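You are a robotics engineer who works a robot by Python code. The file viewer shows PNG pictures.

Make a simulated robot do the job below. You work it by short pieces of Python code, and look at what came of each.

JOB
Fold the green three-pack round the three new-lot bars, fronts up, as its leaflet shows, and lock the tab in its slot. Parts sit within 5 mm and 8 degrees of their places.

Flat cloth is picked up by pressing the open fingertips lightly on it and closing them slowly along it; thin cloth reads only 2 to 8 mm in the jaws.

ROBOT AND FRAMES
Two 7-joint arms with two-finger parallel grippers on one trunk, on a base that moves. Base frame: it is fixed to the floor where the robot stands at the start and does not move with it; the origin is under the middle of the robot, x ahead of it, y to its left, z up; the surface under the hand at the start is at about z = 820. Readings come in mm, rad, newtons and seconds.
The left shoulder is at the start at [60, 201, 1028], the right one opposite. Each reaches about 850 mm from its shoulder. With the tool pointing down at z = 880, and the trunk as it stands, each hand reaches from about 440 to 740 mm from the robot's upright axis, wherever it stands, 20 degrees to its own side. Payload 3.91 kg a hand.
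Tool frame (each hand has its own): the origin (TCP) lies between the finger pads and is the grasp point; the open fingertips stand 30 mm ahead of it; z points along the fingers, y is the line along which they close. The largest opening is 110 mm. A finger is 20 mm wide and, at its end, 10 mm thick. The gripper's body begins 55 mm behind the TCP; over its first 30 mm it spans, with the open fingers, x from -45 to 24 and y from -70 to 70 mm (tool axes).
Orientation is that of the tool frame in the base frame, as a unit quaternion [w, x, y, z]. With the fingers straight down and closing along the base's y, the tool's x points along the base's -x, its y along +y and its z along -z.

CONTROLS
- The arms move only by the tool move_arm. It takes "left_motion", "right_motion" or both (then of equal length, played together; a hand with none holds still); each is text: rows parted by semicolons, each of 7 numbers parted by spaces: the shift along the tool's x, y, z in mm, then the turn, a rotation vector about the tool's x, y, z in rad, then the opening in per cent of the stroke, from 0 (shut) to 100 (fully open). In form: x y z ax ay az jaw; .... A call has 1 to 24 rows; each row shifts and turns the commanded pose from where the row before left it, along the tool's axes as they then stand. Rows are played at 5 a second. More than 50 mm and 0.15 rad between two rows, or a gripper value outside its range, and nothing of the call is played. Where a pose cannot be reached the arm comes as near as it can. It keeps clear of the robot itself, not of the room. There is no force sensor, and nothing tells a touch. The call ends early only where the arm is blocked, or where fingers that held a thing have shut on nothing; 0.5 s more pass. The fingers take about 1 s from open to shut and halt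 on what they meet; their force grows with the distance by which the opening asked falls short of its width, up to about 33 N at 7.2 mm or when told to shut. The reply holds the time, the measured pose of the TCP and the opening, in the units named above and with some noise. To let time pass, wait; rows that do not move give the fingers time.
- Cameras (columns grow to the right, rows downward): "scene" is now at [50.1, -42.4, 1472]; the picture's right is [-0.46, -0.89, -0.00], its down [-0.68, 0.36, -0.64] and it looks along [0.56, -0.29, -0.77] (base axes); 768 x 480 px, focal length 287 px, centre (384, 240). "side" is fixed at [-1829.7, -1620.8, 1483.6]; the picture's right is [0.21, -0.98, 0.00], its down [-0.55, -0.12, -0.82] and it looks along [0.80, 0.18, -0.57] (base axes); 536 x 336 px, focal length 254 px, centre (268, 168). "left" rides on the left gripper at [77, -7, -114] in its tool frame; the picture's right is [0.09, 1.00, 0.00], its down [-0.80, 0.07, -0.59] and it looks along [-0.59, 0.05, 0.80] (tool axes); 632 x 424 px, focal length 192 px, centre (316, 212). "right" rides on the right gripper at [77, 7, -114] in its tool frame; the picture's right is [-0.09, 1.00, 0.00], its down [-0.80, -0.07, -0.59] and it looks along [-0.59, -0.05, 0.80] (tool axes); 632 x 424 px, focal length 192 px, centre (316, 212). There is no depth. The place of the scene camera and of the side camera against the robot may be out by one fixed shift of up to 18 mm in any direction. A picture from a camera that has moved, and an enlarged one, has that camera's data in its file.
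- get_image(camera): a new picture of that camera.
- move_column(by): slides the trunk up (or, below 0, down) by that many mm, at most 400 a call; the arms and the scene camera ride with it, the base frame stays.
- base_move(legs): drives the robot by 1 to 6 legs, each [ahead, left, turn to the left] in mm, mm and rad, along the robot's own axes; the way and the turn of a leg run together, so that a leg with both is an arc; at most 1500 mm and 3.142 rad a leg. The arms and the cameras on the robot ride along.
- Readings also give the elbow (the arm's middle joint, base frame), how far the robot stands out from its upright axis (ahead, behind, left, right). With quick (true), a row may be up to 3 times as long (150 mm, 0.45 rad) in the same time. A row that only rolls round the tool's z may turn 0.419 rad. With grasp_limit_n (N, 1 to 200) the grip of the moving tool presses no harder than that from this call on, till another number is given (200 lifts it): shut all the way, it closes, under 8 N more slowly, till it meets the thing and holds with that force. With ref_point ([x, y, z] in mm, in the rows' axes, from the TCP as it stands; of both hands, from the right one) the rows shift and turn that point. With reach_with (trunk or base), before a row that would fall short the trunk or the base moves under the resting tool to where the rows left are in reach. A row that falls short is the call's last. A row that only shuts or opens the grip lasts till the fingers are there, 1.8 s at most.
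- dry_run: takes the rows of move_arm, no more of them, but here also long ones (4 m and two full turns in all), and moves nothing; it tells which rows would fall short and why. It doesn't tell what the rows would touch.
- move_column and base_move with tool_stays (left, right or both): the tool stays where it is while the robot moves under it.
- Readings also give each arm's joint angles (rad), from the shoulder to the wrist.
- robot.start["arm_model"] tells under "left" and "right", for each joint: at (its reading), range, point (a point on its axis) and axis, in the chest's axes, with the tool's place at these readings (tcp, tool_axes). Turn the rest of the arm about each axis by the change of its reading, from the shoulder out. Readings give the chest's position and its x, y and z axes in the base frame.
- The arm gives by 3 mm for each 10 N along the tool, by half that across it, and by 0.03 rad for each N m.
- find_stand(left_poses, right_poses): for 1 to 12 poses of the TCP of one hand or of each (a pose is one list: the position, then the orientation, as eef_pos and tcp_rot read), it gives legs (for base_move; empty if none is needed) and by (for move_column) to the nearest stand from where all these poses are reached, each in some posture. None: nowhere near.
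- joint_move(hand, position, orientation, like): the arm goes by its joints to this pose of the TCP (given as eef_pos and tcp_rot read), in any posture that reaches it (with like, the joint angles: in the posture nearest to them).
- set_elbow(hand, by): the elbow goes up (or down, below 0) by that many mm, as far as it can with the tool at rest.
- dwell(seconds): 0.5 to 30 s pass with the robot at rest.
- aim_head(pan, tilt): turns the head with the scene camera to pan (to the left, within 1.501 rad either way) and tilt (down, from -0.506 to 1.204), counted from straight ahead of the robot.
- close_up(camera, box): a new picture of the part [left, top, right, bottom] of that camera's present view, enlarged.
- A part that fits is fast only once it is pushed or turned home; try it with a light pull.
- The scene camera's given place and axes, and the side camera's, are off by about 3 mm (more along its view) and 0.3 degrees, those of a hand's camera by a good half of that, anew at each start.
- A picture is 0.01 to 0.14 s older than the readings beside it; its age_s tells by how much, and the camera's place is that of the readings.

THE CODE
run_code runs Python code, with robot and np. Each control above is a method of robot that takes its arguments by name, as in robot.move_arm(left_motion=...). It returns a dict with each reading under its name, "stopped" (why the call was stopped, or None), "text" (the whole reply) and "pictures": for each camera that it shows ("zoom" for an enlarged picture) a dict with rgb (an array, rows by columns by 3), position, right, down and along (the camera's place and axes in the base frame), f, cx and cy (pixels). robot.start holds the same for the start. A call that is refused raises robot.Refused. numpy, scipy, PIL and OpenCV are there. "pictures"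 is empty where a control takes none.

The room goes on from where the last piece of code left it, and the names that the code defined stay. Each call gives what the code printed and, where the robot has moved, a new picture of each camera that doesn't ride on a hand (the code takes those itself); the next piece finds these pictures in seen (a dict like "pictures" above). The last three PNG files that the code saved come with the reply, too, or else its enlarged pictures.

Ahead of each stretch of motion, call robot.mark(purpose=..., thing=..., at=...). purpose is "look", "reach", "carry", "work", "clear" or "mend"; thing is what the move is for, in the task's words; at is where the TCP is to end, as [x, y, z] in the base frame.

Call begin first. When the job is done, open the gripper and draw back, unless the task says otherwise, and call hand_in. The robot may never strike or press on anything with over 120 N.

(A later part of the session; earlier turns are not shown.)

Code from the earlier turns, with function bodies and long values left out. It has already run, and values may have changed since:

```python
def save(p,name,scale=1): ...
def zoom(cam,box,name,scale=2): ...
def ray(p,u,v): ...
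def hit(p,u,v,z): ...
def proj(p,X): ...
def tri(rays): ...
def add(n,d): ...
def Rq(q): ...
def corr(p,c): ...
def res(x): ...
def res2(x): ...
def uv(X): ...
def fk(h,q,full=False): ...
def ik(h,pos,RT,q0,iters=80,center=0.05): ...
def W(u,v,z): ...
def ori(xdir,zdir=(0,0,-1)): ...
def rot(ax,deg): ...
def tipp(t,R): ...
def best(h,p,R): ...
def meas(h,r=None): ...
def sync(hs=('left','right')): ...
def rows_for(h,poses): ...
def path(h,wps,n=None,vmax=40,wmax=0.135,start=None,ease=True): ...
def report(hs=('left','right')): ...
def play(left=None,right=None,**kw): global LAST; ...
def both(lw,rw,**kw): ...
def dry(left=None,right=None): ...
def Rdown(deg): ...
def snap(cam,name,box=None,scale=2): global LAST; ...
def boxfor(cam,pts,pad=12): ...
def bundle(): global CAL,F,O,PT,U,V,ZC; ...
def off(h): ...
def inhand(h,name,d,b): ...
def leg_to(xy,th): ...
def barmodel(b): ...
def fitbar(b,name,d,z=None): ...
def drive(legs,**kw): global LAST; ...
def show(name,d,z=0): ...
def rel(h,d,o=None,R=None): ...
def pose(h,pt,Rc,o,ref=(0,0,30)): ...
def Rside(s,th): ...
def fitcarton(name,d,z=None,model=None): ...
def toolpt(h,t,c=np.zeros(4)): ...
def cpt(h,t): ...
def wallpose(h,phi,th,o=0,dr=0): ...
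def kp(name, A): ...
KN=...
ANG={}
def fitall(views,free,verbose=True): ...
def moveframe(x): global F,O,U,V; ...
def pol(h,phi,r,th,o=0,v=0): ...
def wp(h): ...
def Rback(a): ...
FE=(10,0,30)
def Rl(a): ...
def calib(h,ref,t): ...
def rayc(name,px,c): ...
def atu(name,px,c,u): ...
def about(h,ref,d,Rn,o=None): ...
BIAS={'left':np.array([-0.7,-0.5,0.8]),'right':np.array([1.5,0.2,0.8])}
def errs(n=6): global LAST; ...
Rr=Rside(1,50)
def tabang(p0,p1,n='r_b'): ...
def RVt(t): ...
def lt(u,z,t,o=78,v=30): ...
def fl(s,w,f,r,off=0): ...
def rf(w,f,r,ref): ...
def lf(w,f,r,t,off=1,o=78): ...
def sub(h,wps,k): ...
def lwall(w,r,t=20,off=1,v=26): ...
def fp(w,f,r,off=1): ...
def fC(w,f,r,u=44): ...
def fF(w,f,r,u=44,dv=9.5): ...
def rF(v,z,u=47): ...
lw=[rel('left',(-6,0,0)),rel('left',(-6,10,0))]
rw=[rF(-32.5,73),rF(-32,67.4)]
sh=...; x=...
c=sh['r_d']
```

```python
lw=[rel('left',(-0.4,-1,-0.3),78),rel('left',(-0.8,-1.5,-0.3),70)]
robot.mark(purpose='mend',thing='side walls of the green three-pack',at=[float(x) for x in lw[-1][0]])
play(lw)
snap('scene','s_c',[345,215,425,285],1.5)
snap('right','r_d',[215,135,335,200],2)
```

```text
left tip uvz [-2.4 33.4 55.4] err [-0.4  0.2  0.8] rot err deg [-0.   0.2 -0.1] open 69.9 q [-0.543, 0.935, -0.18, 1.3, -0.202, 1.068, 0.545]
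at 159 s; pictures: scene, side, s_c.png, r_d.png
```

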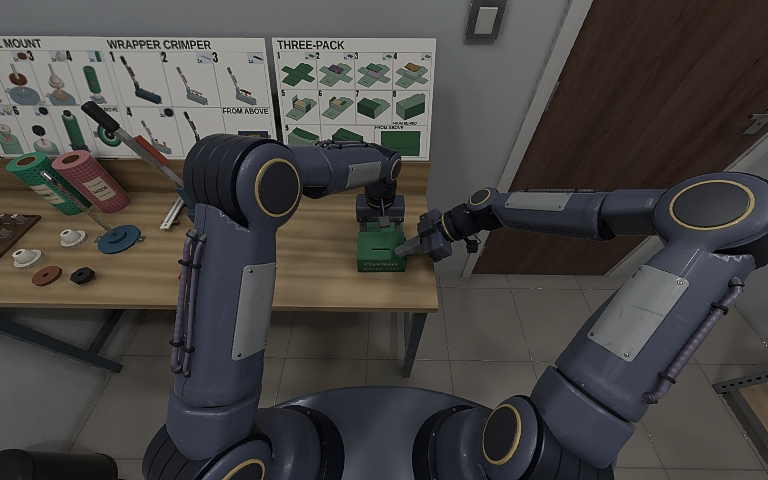

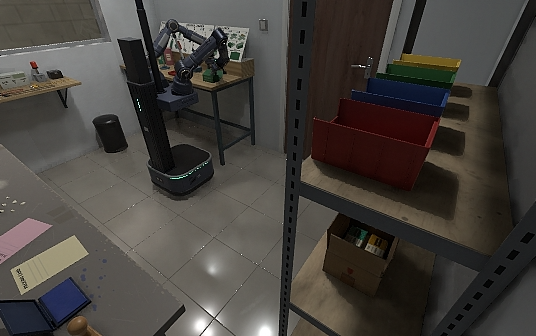

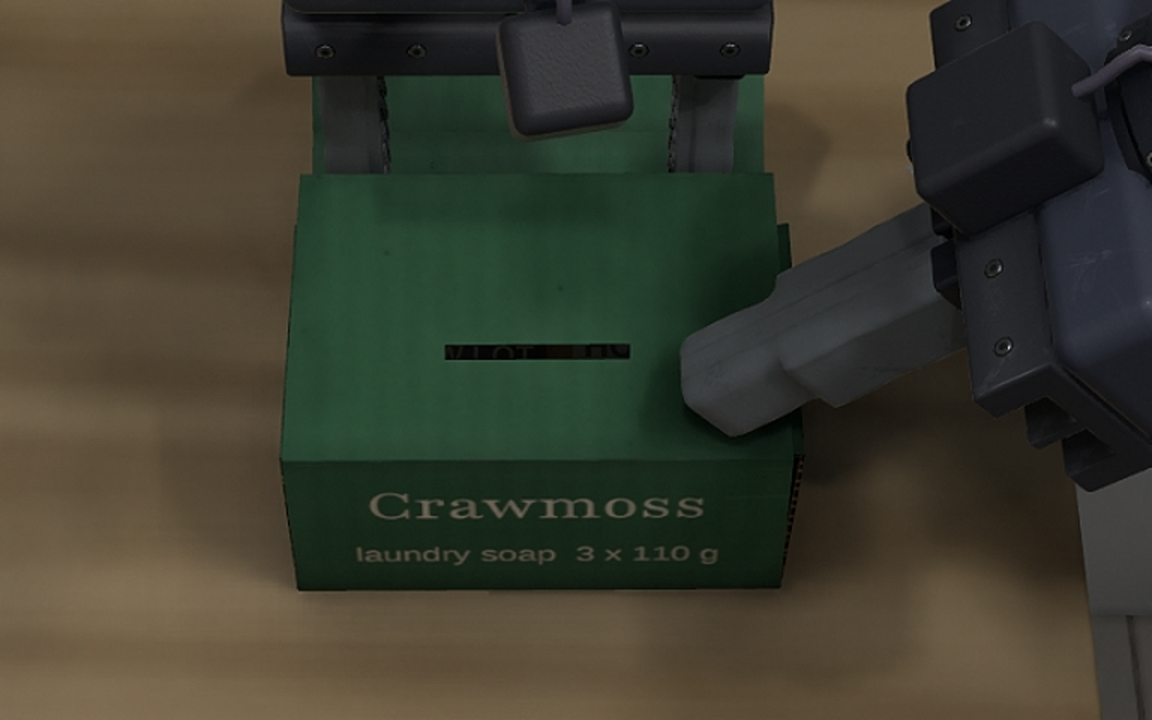

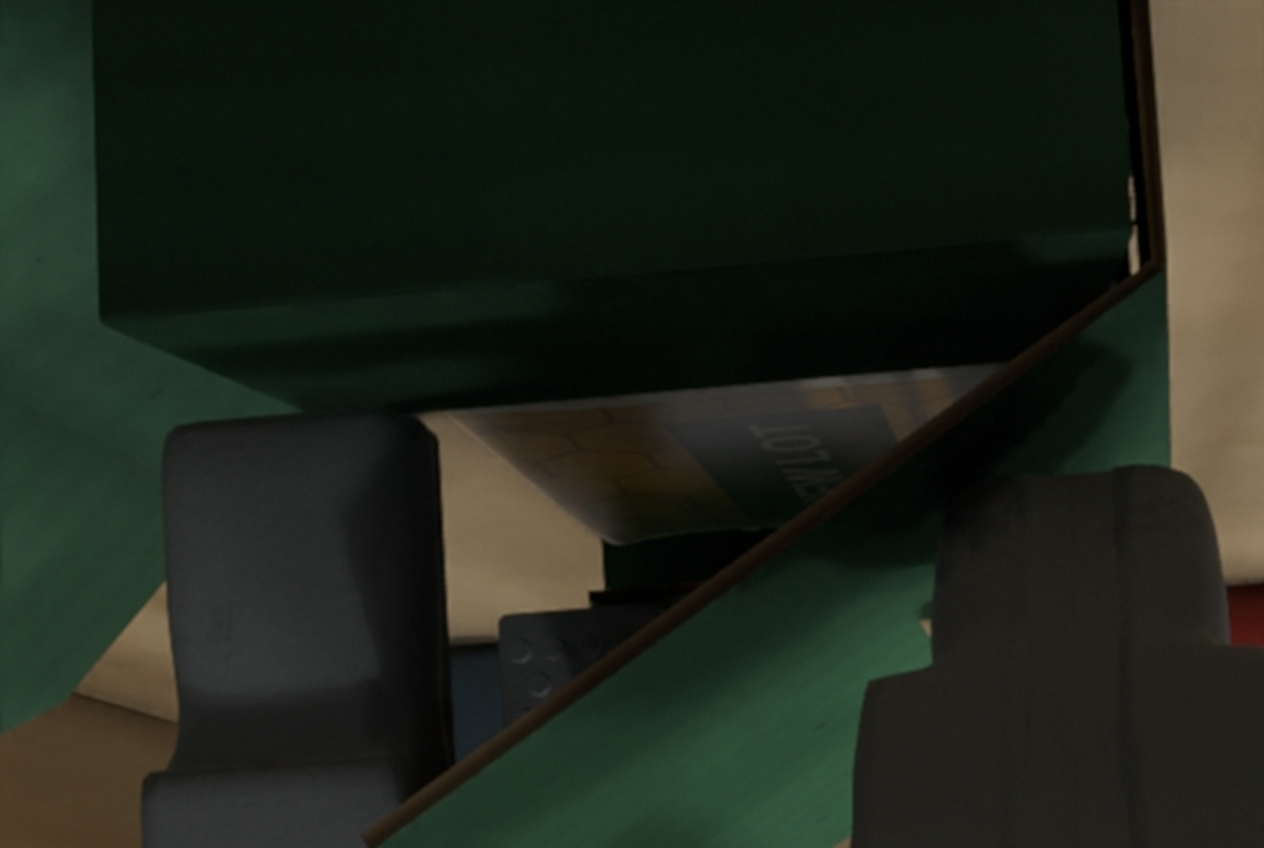

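```python
def lK(v,z,u=0,o=70,a=0): return pose('left',(u,v,z),Rback(a),o,FE)
lw=[rel('left',(0,8,3)),rel('left',(0,22,14)),lK(85,90,a=-3),lK(122,88,a=-6),lK(130,72,a=-6),lK(128,60,a=-6)]
L=sub('left',lw,[1,1,2,2,1,2])
rw=[rF(-31.7,65.5),rF(-31.2,62),rF(-30.7,59.3),rF(-30.5,58.1)]
R_=rw+[rw[-1]]*(len(L)-4)
dry(L,R_)
```

```text
every row is in reach
at 159 s; pictures: scene, side
```

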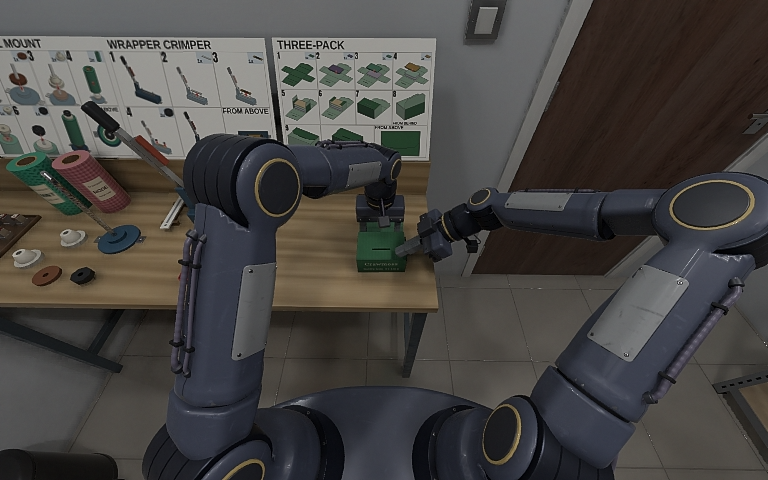

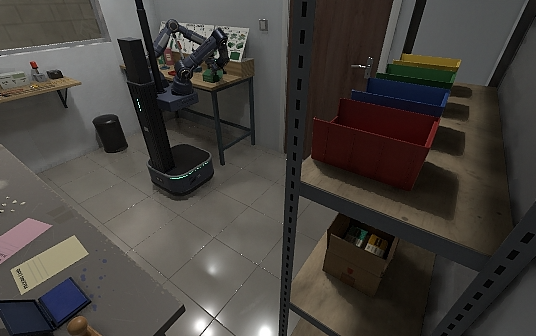

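```python
robot.mark(purpose='work',thing='slotted lid of the green three-pack',at=[float(x) for x in rw[-1][0]])
play(L,R_)
snap('scene','s_c',[345,205,425,285],1.5)
snap('right','r_c',[160,80,400,240],2)
snap('left','l_c',[200,30,460,240],1.5)
```

```text
left tip uvz [  0.3 137.2  59.8] err [-0.3 -1.3 -0.4] rot err deg [0.1 0.1 0.1] open 69.9 q [-0.459, 1.143, -0.183, 0.857, -0.216, 1.183, 0.454]
right tip uvz [ 38.4 -30.   66. ] err [-0.6  0.7  0.9] rot err deg [ 0.   0.2 -0.1] open 0.1 q [0.443, 0.761, 0.555, 1.787, 0.239, 0.703, -1.782]
at 161 s; pictures: scene, side, s_c.png, r_c.png, l_c.png
```

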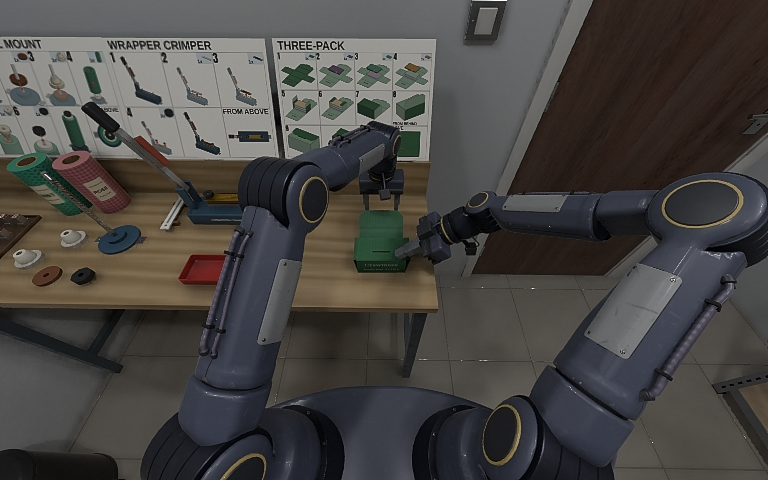

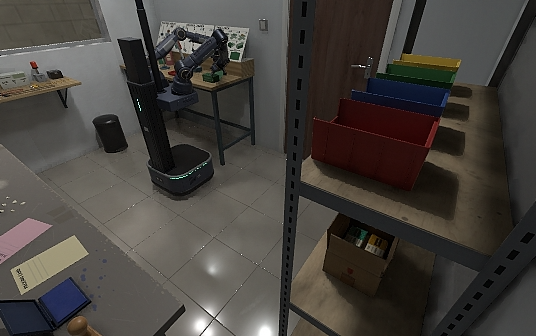

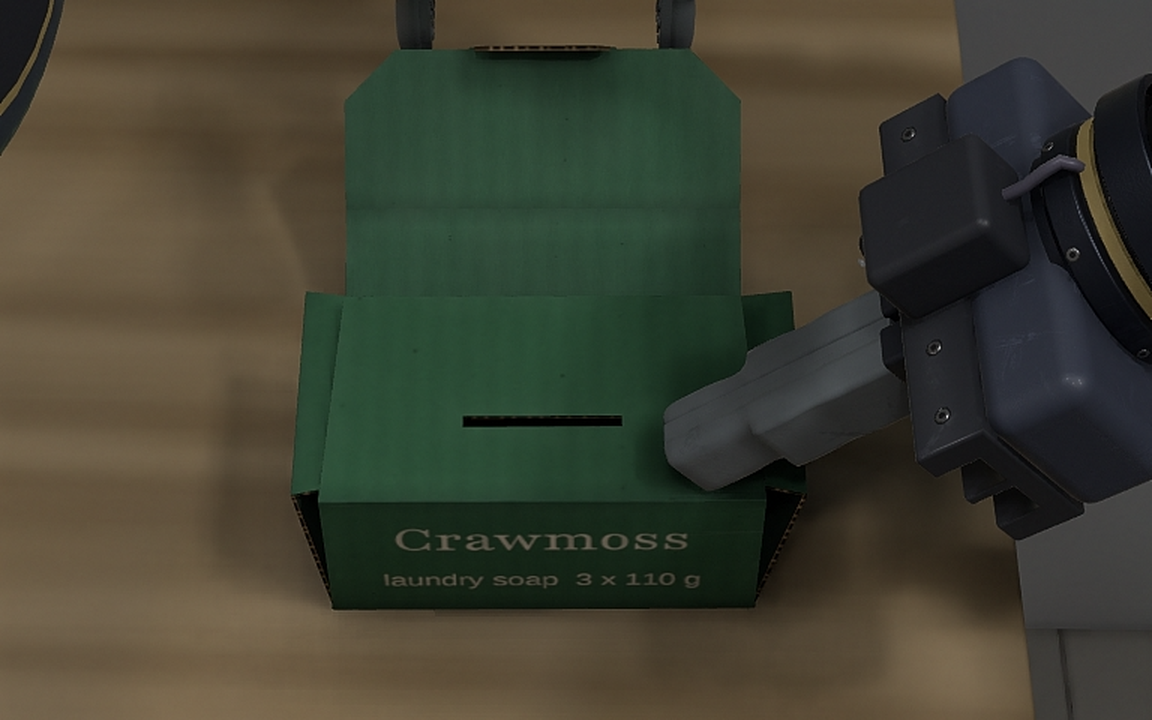

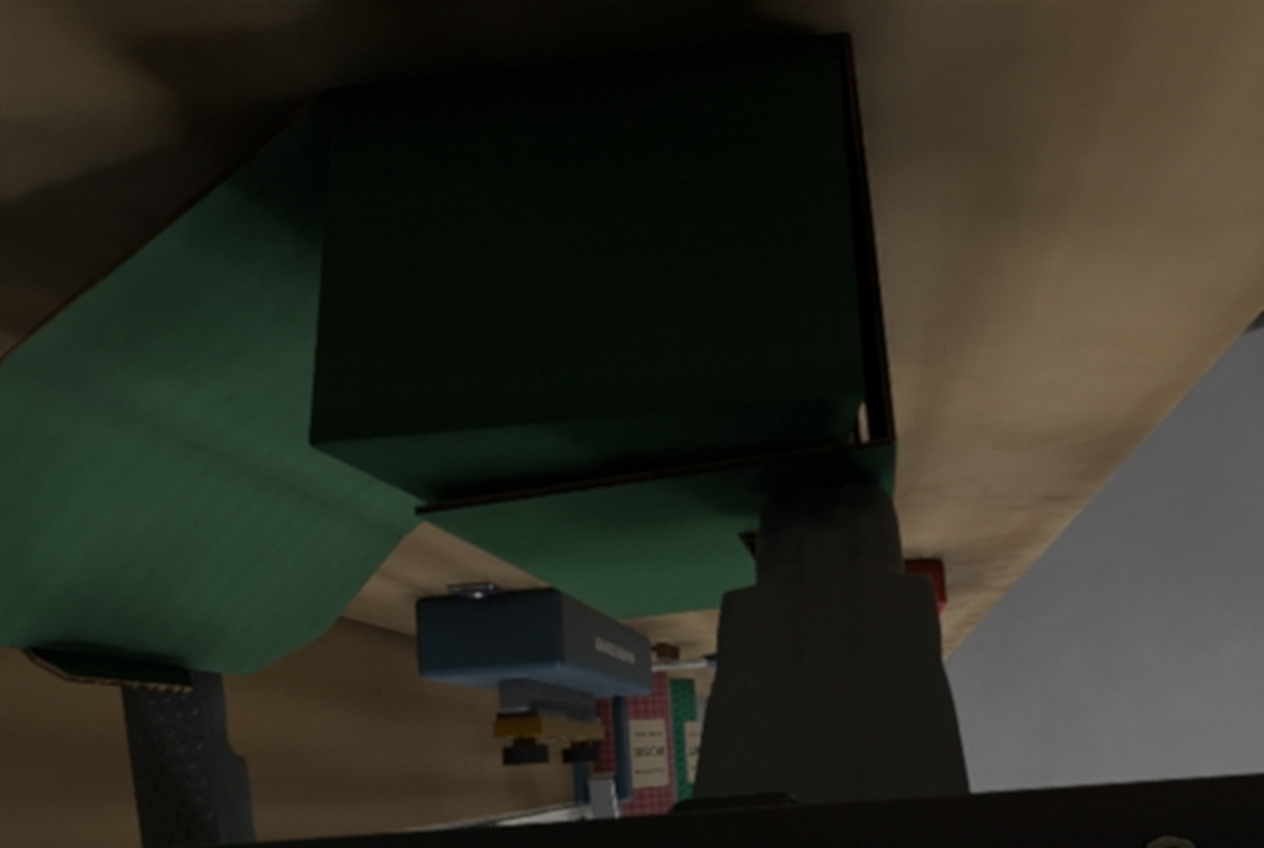

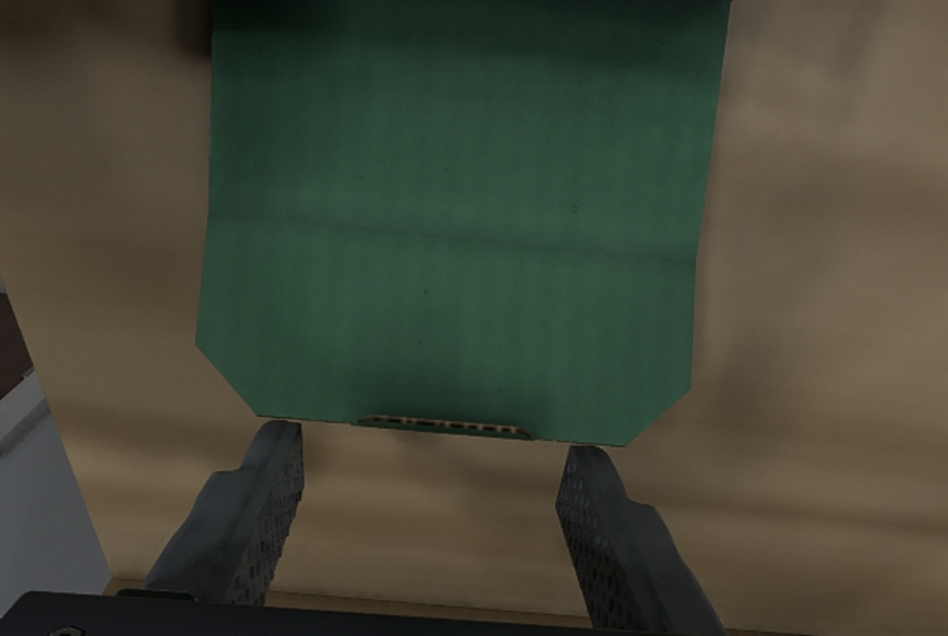

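```python
ANG.update(L1=82,R1=79,F1=89,F2=90,K1=33,K2=14)
x,sh=fitall({'s_c':{'D0':(332,609),'C0':(756,606),'Fcl':(318,503),'Fcr':(765,500),'Fl':(343,295),'Fr':(741,294),'slotL':(463,421),'slotR':(622,420),'Rcf':(806,493),'Rcb':(791,291),'Lcf':(291,495),'Lcb':(306,292),'Kl1':(345,100),'Kr1':(741,99),'Kl2':(395,49),'Kr2':(690,48)},
 'l_c':{'Kl1':(691,386),'Kr1':(195,343),'Kl2':(626,445),'Kr2':(258,415),'Kcl':(696,261)},
 'r_c':{'Rcb':(310,443),'Rcf':(862,395),'Fcr':(890,440),'Fr':(417,510),'C0':(848,34)}},['L1','R1','F1','F2','K1','K2'])
for k in ['Lcf','Rcf','slotR','Fr','Fcr','Kcr','Kr2']: print(k,kp(KN[k],ANG))
print('left',toolpt('left',FE,sh['l_c']))
print('right',toolpt('right',FE,sh['r_c']))
c=sh['r_c'];print(atu('r_c',(738,533),c,22.4))
```

```text
pose [-0.33, 0.47, -0.05] {'L1': 82.5, 'R1': 80.0, 'F1': 87.5, 'F2': 90.2, 'K1': 33.6, 'K2': 13.9} shifts [[0.1, 0.0, 0.2], [-0.3, 0.6, -0.6], [-1.2, -1.1, -0.8]] rms 0.61
Lcf [-69.5 -36.2  55.2]
Rcf [ 71.9 -36.2  54.8]
slotR [ 22.4 -14.3  59.5]
Fr [57.4 29.  61.3]
Fcr [ 61.6 -39.8  58.4]
Kcr [61.6 86.6 32.6]
Kr2 [ 45.2 120.7  69.8]
left [  0.8 126.1  59.4]
right [ 46.4 -29.3  59.1]
[ 22.4 -13.   60.1]
at 161 s; pictures: none, as the robot has not moved
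```

```python
moveframe(x)
def kpt(w,f,r,off=1):
    w=np.radians(w);p=w+np.radians(f)
    return (37.2+59.3*np.cos(w)+r*np.cos(p)+off*np.sin(p)), -0.3+59.3*np.sin(w)+r*np.sin(p)-off*np.cos(p)
lw=[lK(119,62,a=-6),lK(101,78,a=-4),lK(68,91,a=0),lK(*kpt(74,38,40)),lK(*kpt(84,48,40)),lK(*kpt(87.5,61,40,0.5)),lK(*kpt(88,74,40,0))]
for a in lw: print(uv(a[0]+a[1]@np.array(FE,float)))
L=sub('left',lw,[1,2,2,2,2,2,3])
R_=sub('right',[rF(-29.5,57.7)],[3]);R_+=[R_[-1]]*(len(L)-3);dry(L,R_)
robot.mark(purpose='work',thing='rear wall and lid of the green three-pack',at=[float(x) for x in lw[-1][0]])
play(L,R_)
snap('scene','s_c',[345,215,425,285],1.5)
snap('right','r_d',[215,135,335,200],2)
snap('left','l_c',[220,90,420,220],2)
```

```text
carton on table [ -2.5 -33.8   0. ] 1.1
[  0.7 119.5  61.2]
[  0.7 101.5  77.2]
[ 0.7 68.5 90.2]
[ 0.7 40.  93.4]
[ 0.7 17.9 88.3]
[ 0.7  6.4 79.5]
[ 0.7  1.7 70.5]
every row is in reach
left tip uvz [ 0.9 11.6 71.8] err [ 0.4 -0.3  1.2] rot err deg [ 0.2  0.4 -0.1] open 70.0 q [-0.581, 0.873, -0.182, 1.379, -0.206, 1.063, 0.576]
right tip uvz [ 39.4 -28.7  65.5] err [0.4 0.9 0.8] rot err deg [ 0.   0.2 -0. ] open 0.1 q [0.443, 0.764, 0.553, 1.78, 0.237, 0.707, -1.782]
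at 165 s; pictures: scene, side, s_c.png, r_d.png, l_c.png
```

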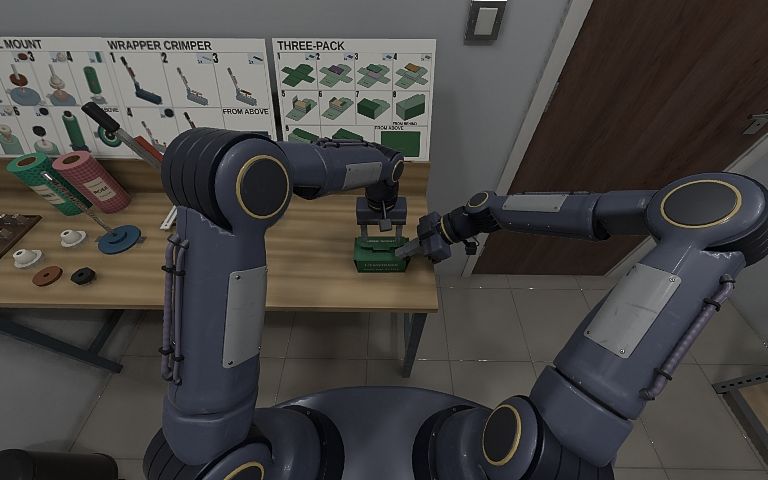

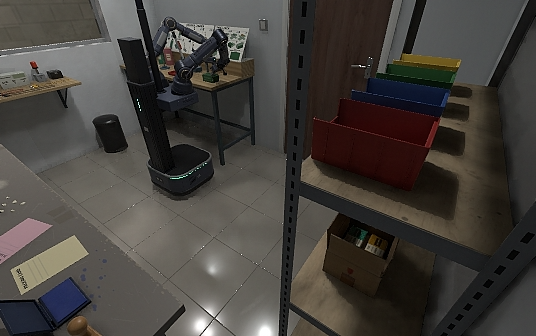

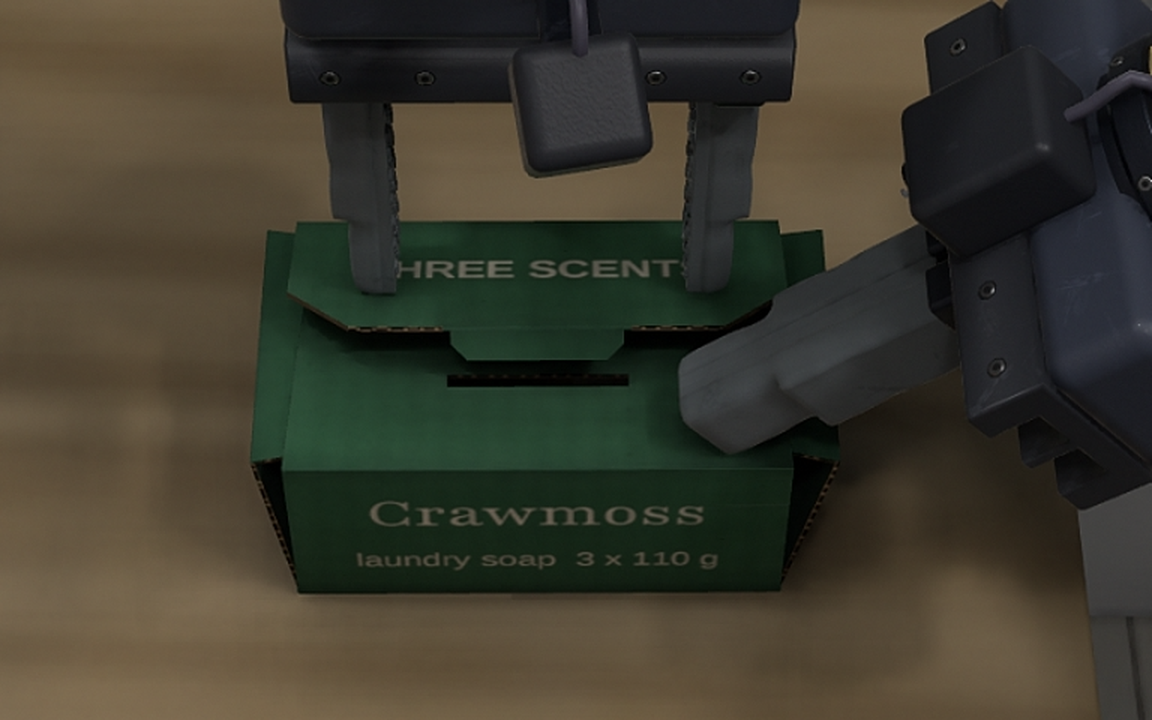

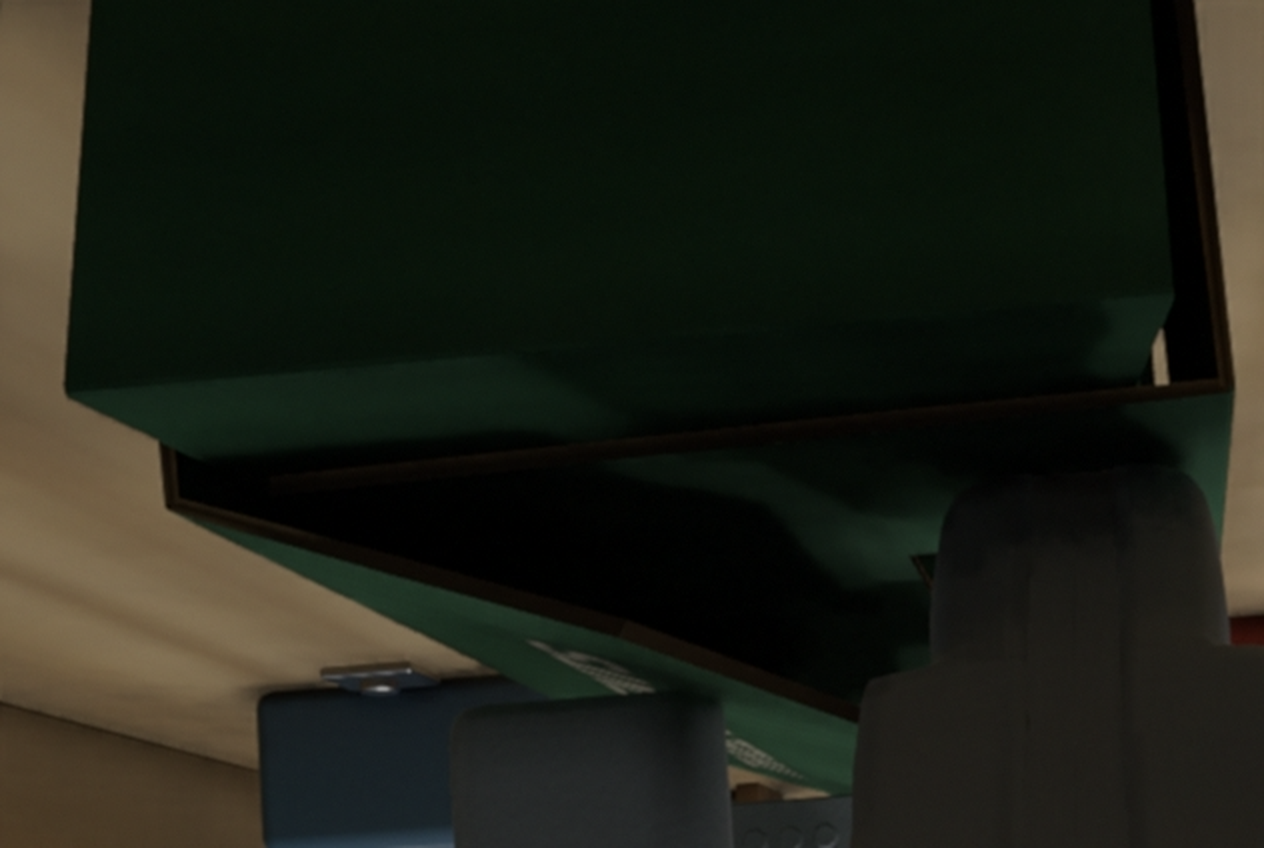

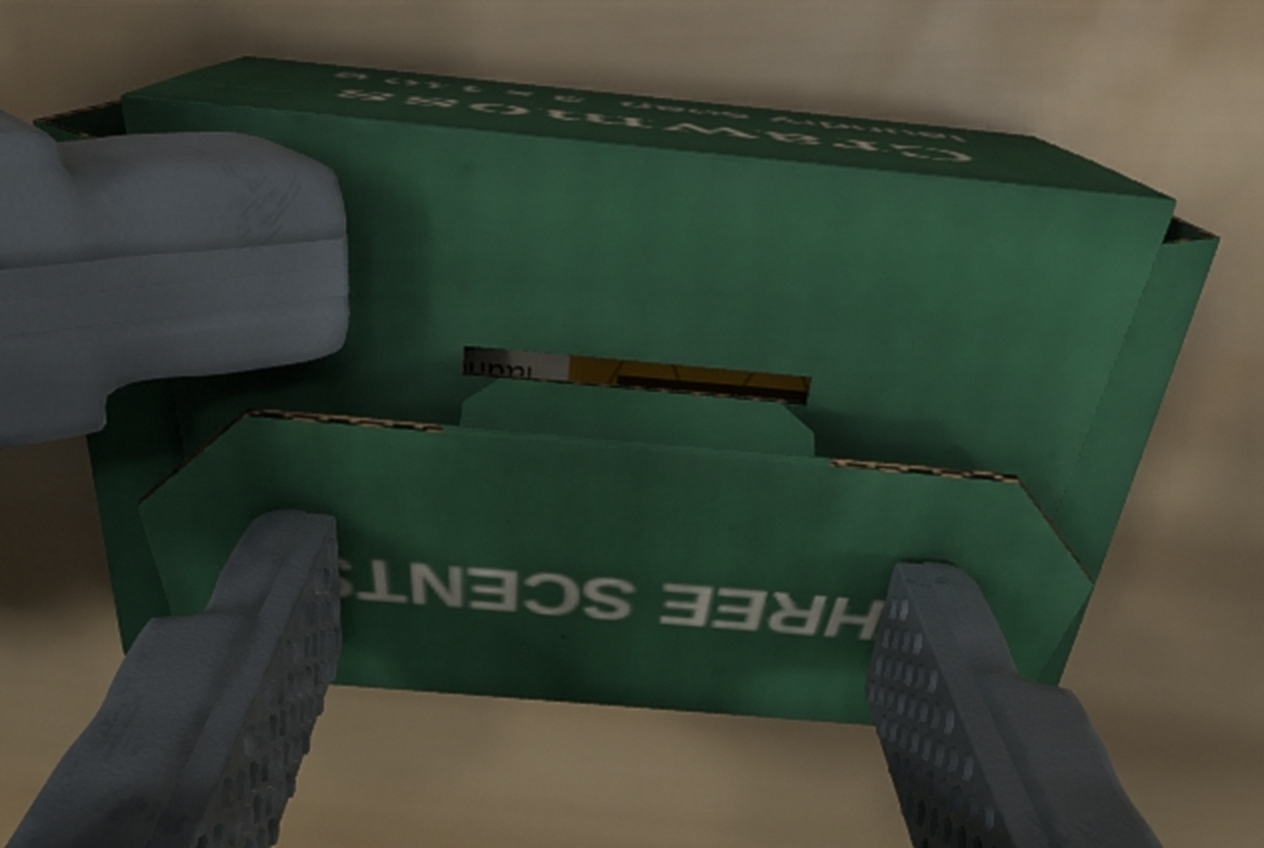

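```python
ANG.update(K1=89,K2=72,K3=88)
x,sh=fitall({'s_c':{'D0':(298,593),'C0':(780,591),'Fcl':(282,471),'Fcr':(793,468),'slotL':(447,381),'slotR':(629,380),'Rcf':(840,460),'Rcb':(822,230),'Lcf':(251,463),'Lcb':(267,231),'Kcl':(298,222),'Kcr':(778,221),'Kl1':(288,292),'Kl2':(350,329),'Tl':(467,360),'Tr':(608,359),'Tl0':(450,330),'Tr0':(624,329)},
 'l_c':{'C0':(246,57),'D0':(1033,137),'Fcl':(1175,202),'Fcr':(121,97),'slotL':(810,391),'slotR':(464,361),'Kl1':(1093,579),'Kr1':(139,502),'Kl2':(1018,478),'Kr2':(248,411),'Tl':(781,403),'Tr':(498,379),'Lcf':(1219,238),'Rcf':(34,121)},
 'r_d':{'Rcb':(65,392),'Rcf':(1172,293),'Fcr':(1224,385),'Fr':(268,485),'Kcr':(172,504),'Kr1':(624,629)}},['L1','R1','F1','F2','K1','K2','K3'])
for k in ['Lcf','Rcf','slotR','Fr','Fcr','Kcr','Tr0','Tr']: print(k,kp(KN[k],ANG))
print('left',toolpt('left',FE,sh['l_c']))
print('right',toolpt('right',FE,sh['r_d']))
for a,b in [((467,360),(781,403)),((608,359),(498,379)),((447,386),(812,377)),((629,386),(464,346)),((447,374),(808,405)),((628,374),(464,376))]:
    print(tri([rayc('s_c',a,sh['s_c']),rayc('l_c',b,sh['l_c'])]))
```

```text
pose [-0.07, -0.1, 0.01] {'L1': 82.6, 'R1': 79.3, 'F1': 87.8, 'F2': 92.9, 'K1': 92.1, 'K2': 66.9, 'K3': 86.6} shifts [[0.1, -0.0, 0.0], [-1.1, 0.8, -1.1], [-1.3, -0.1, -0.9]] rms 0.92
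Lcf [-69.4 -36.2  55.2]
Rcf [ 72.6 -36.2  54.7]
slotR [ 22.4 -14.   58.2]
Fr [57.4 29.3 57.6]
Fcr [ 61.6 -39.5  58.5]
Kcr [61.6 35.1 59. ]
Tr0 [ 21.2 -12.1  77.1]
Tr [ 16.8 -15.6  69.3]
left [ 2.1  0.8 72.8]
right [ 47.2 -28.6  58.7]
(array([-17.1, -15.6,  69.2]), [np.float64(0.017212061062639318), np.float64(0.017212061062602035)])
(array([ 17.1, -15.5,  69.1]), [np.float64(0.000609778836964513), np.float64(0.000609778836954794)])
(array([-22.2, -15.9,  58.8]), [np.float64(0.01909219188804356), np.float64(0.019092191888043408)])
(array([ 22.3, -15.6,  58. ]), [np.float64(0.08499910063762064), np.float64(0.08499910063761094)])
(array([-22.3, -12.3,  59. ]), [np.float64(0.05579850986289986), np.float64(0.05579850986289067)])
(array([ 22.2, -11.7,  57.7]), [np.float64(0.020608677879536675), np.float64(0.02060867787953856)])
at 165 s; pictures: none, as the robot has not moved
```

```python
lw=[lK(1.2,65.5)];rw=[rF(-27.7,58.0)]
robot.mark(purpose='work',thing='tab of the green three-pack',at=[float(x) for x in lw[-1][0]])
play(sub('left',lw,[3]),sub('right',rw,[3]))
snap('scene','s_c',[345,215,425,285],1.5)
snap('right','r_d',[215,135,335,200],2)
snap('left','l_c',[220,90,420,220],2)
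```

```text
left tip uvz [ 1.4 12.1 65.3] err [0.9 0.3 0.6] rot err deg [ 0.2  0.4 -0.1] open 69.8 q [-0.579, 0.883, -0.182, 1.382, -0.206, 1.049, 0.576]
right tip uvz [ 38.4 -27.8  65.3] err [-0.6  0.1  0.3] rot err deg [ 0.   0.2 -0. ] open 0.1 q [0.442, 0.768, 0.552, 1.773, 0.236, 0.71, -1.78]
at 166 s; pictures: scene, side, s_c.png, r_d.png, l_c.png
```

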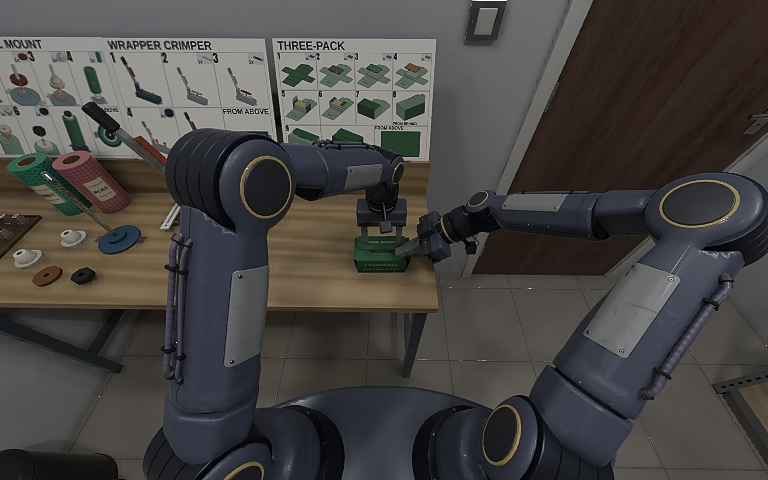

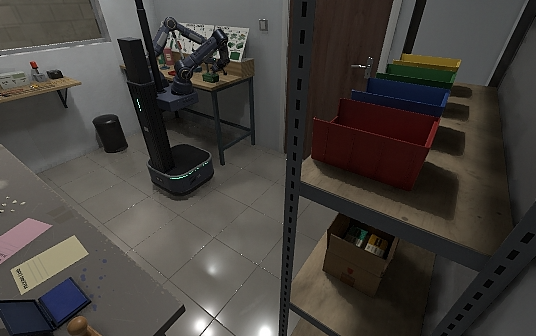

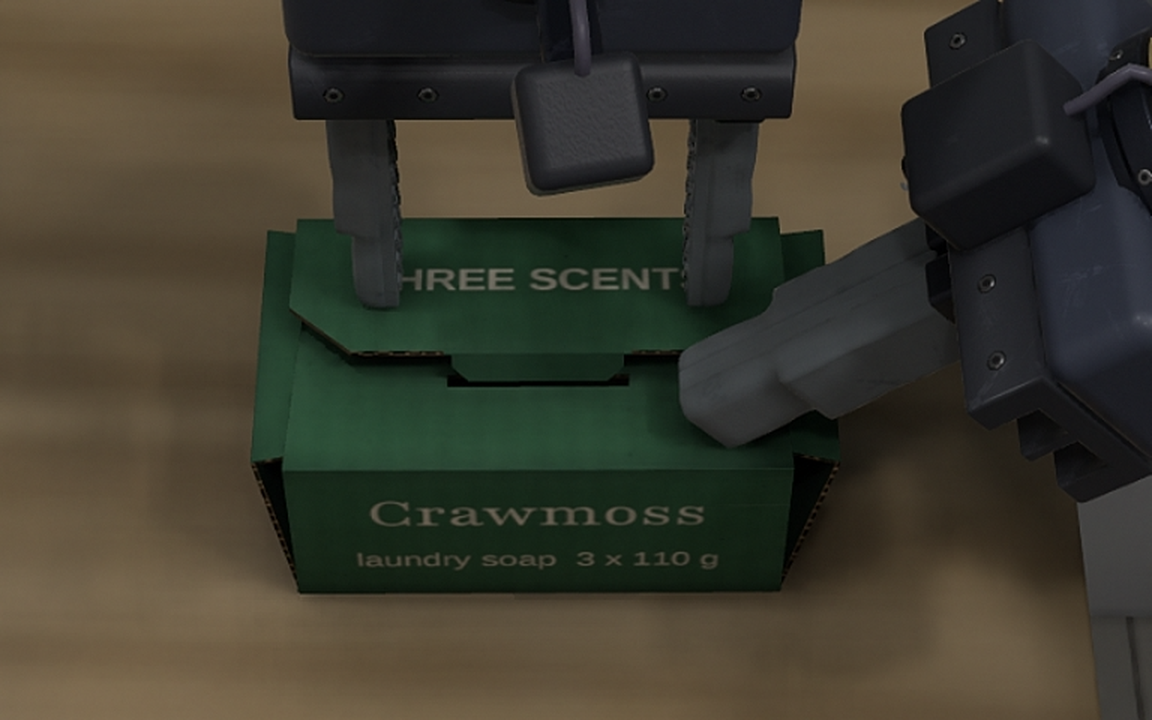

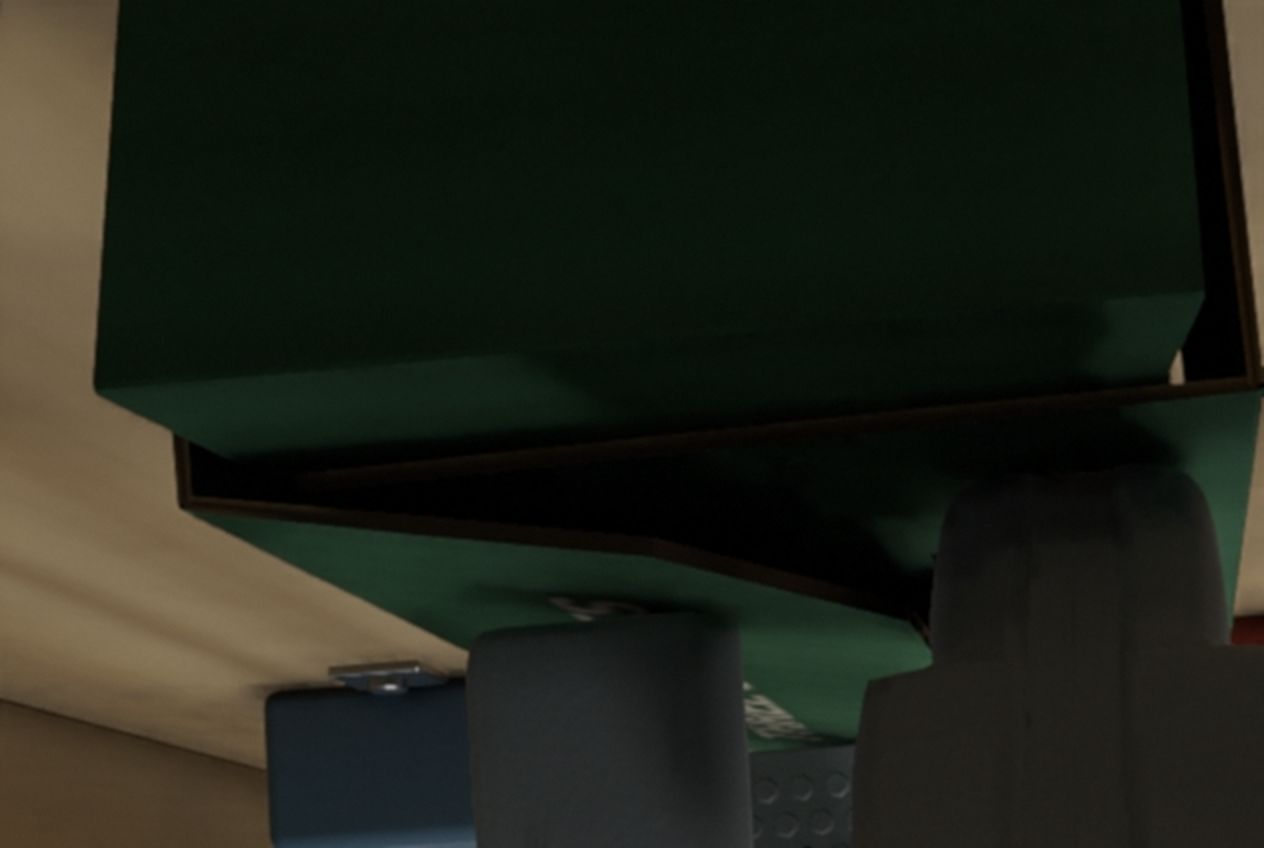

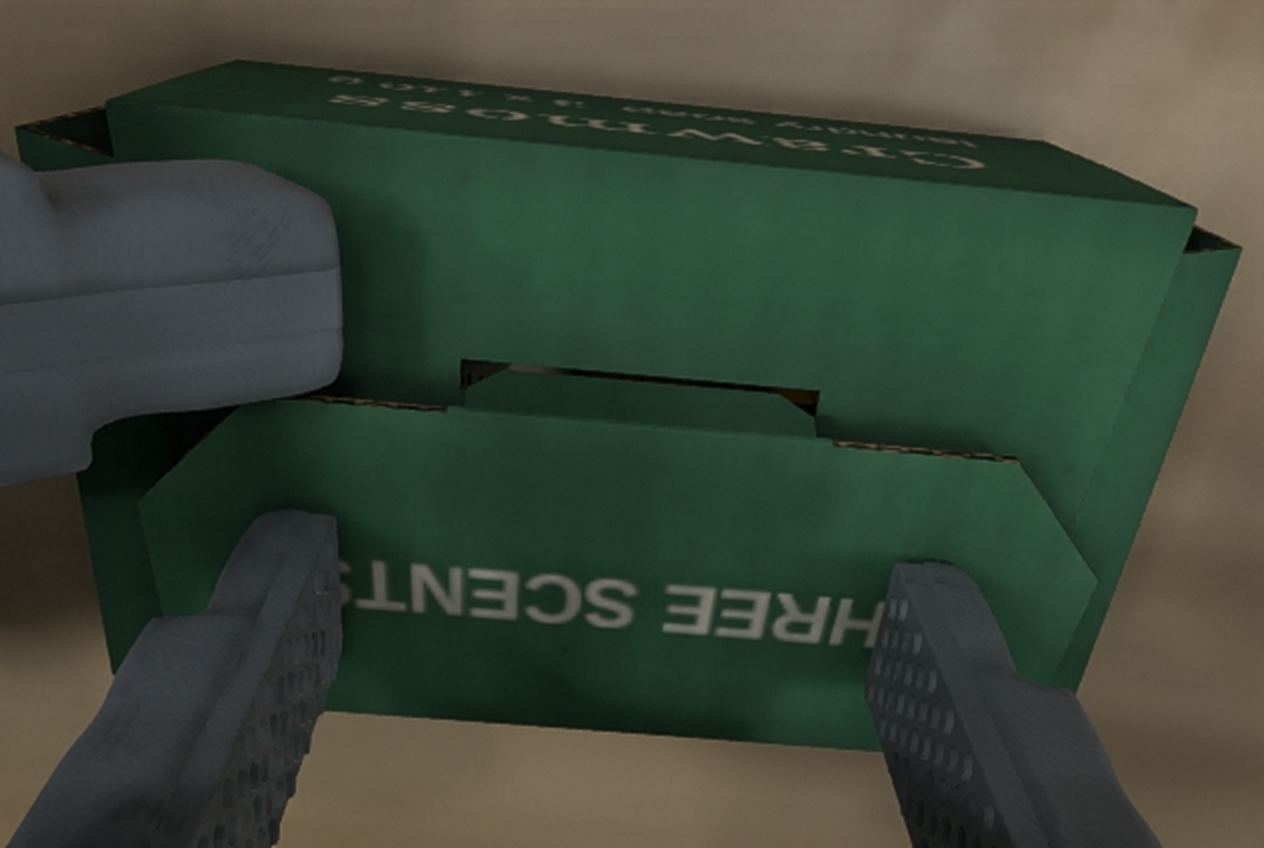

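```python
ANG.update(K1=91,K2=78,K3=87)
x,sh=fitall({'s_c':{'D0':(298,593),'C0':(780,591),'Fcl':(282,471),'Fcr':(793,468),'slotL':(447,381),'slotR':(629,380),'Rcf':(840,460),'Rcb':(822,230),'Lcf':(251,463),'Lcb':(267,231),'Kcl':(298,218),'Kcr':(777,217),'Kl1':(290,309),'Kl2':(353,353),'Tl':(468,381),'Tr':(608,380),'Tl0':(451,354),'Tr0':(624,353)},
 'l_c':{'C0':(237,60),'D0':(1043,142),'Fcl':(1196,209),'Fcr':(106,101),'Kl1':(1097,579),'Kr1':(139,501),'Kl2':(1018,460),'Tl':(782,393),'Tr':(501,369),'Lcf':(1242,247),'Rcf':(15,128)},
 'r_d':{'Rcb':(94,390),'Rcf':(1204,292),'Fcr':(1252,384),'Fr':(297,480),'Kcr':(186,502),'Kr1':(650,546)}},['L1','R1','F1','F2','K1','K2','K3'])
for k in ['slotR','Fr','Fcr','Kcr','Tr0','Tr']: print(k,kp(KN[k],ANG))
print('left',toolpt('left',FE,sh['l_c']))
print('right',toolpt('right',FE,sh['r_d']))
for a,b in [((468,381),(782,393)),((608,380),(501,369)),((447,386),(820,391)),((629,386),(461,359))]:
    print(tri([rayc('s_c',a,sh['s_c']),rayc('l_c',b,sh['l_c'])]))
snap('scene','s_d',[368,244,396,256],1.5)
snap('left','l_d',[285,135,360,175],1.5)
```

```text
pose [0.05, -0.04, 0.03] {'L1': 82.5, 'R1': 79.3, 'F1': 87.6, 'F2': 93.2, 'K1': 90.9, 'K2': 77.9, 'K3': 84.0} shifts [[0.1, -0.1, -0.0], [0.2, 0.1, -1.4], [-1.1, 1.1, 0.0]] rms 1.05
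slotR [ 22.4 -14.2  58.1]
Fr [57.4 29.1 57.5]
Fcr [ 61.6 -39.7  58.4]
Kcr [61.6 36.3 59. ]
Tr0 [ 21.2 -13.2  68.9]
Tr [ 16.8 -15.8  60.7]
left [ 1.1  2.  66.6]
right [ 45.9 -28.8  57.5]
(array([-17.2, -15.8,  60.7]), [np.float64(0.07073585473716444), np.float64(0.07073585473717228)])
(array([ 17.1, -15.7,  60.6]), [np.float64(0.0056289956680173996), np.float64(0.005628995668010365)])
(array([-22.3, -15.7,  58.5]), [np.float64(0.015692800507672557), np.float64(0.01569280050766786)])
(array([ 22.3, -15.6,  57.9]), [np.float64(0.04302280783025528), np.float64(0.043022807830255715)])
at 166 s; pictures: s_d.png, l_d.png
```

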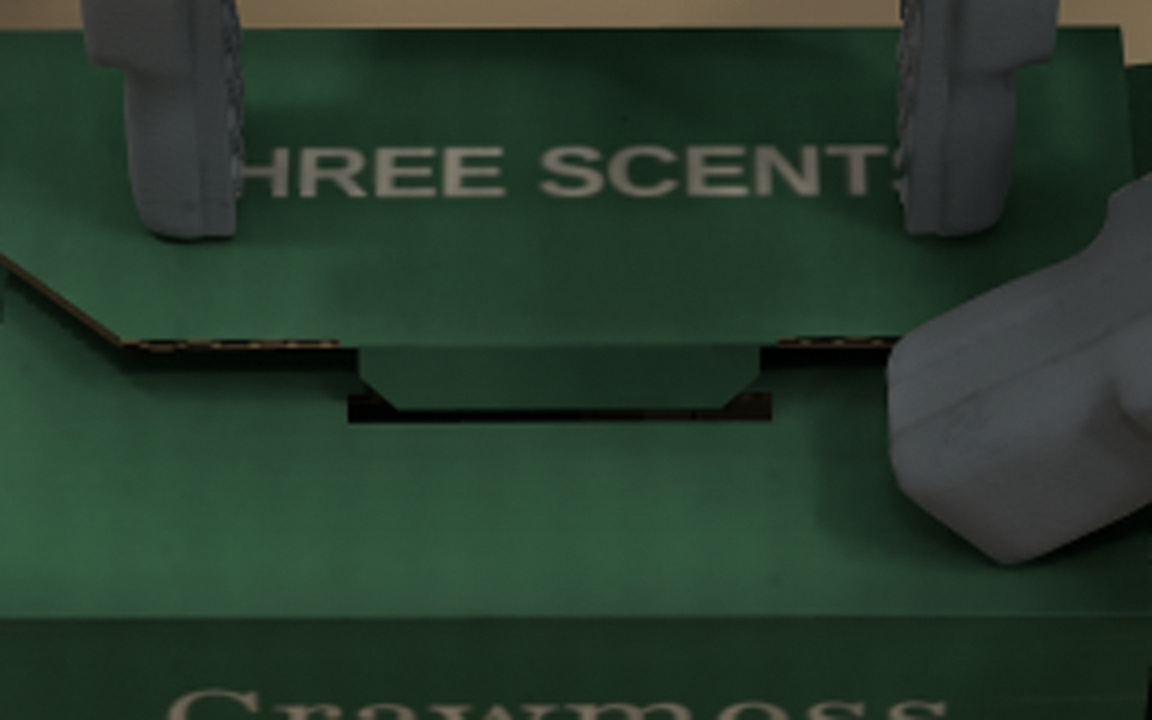

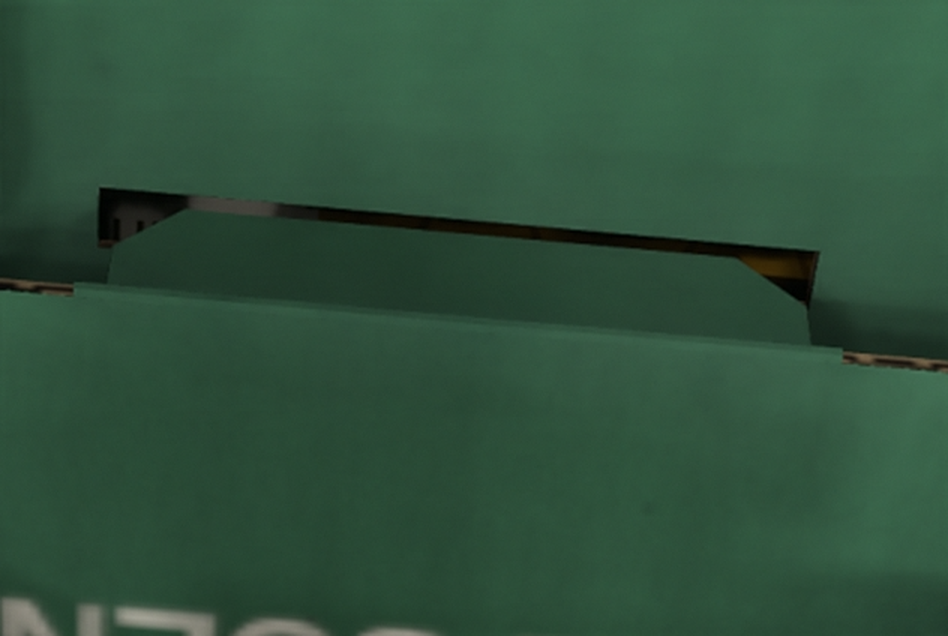

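```python
lw=[lK(3.2,65),lK(3.2,62)]
robot.mark(purpose='work',thing='tab of the green three-pack',at=[float(x) for x in lw[-1][0]])
play(sub('left',lw,[2,2]))
snap('scene','s_d',[368,244,396,256],1.5)
snap('left','l_d',[285,135,360,175],1.5)
snap('right','r_d',[215,135,335,200],1.5)
```

```text
left tip uvz [ 0.1 13.4 64.5] err [-0.4 -0.4  3.3] rot err deg [ 0.2  0.4 -0.1] open 70.0 q [-0.572, 0.888, -0.182, 1.381, -0.206, 1.042, 0.572]
at 167 s; pictures: scene, side, s_d.png, l_d.png, r_d.png
```

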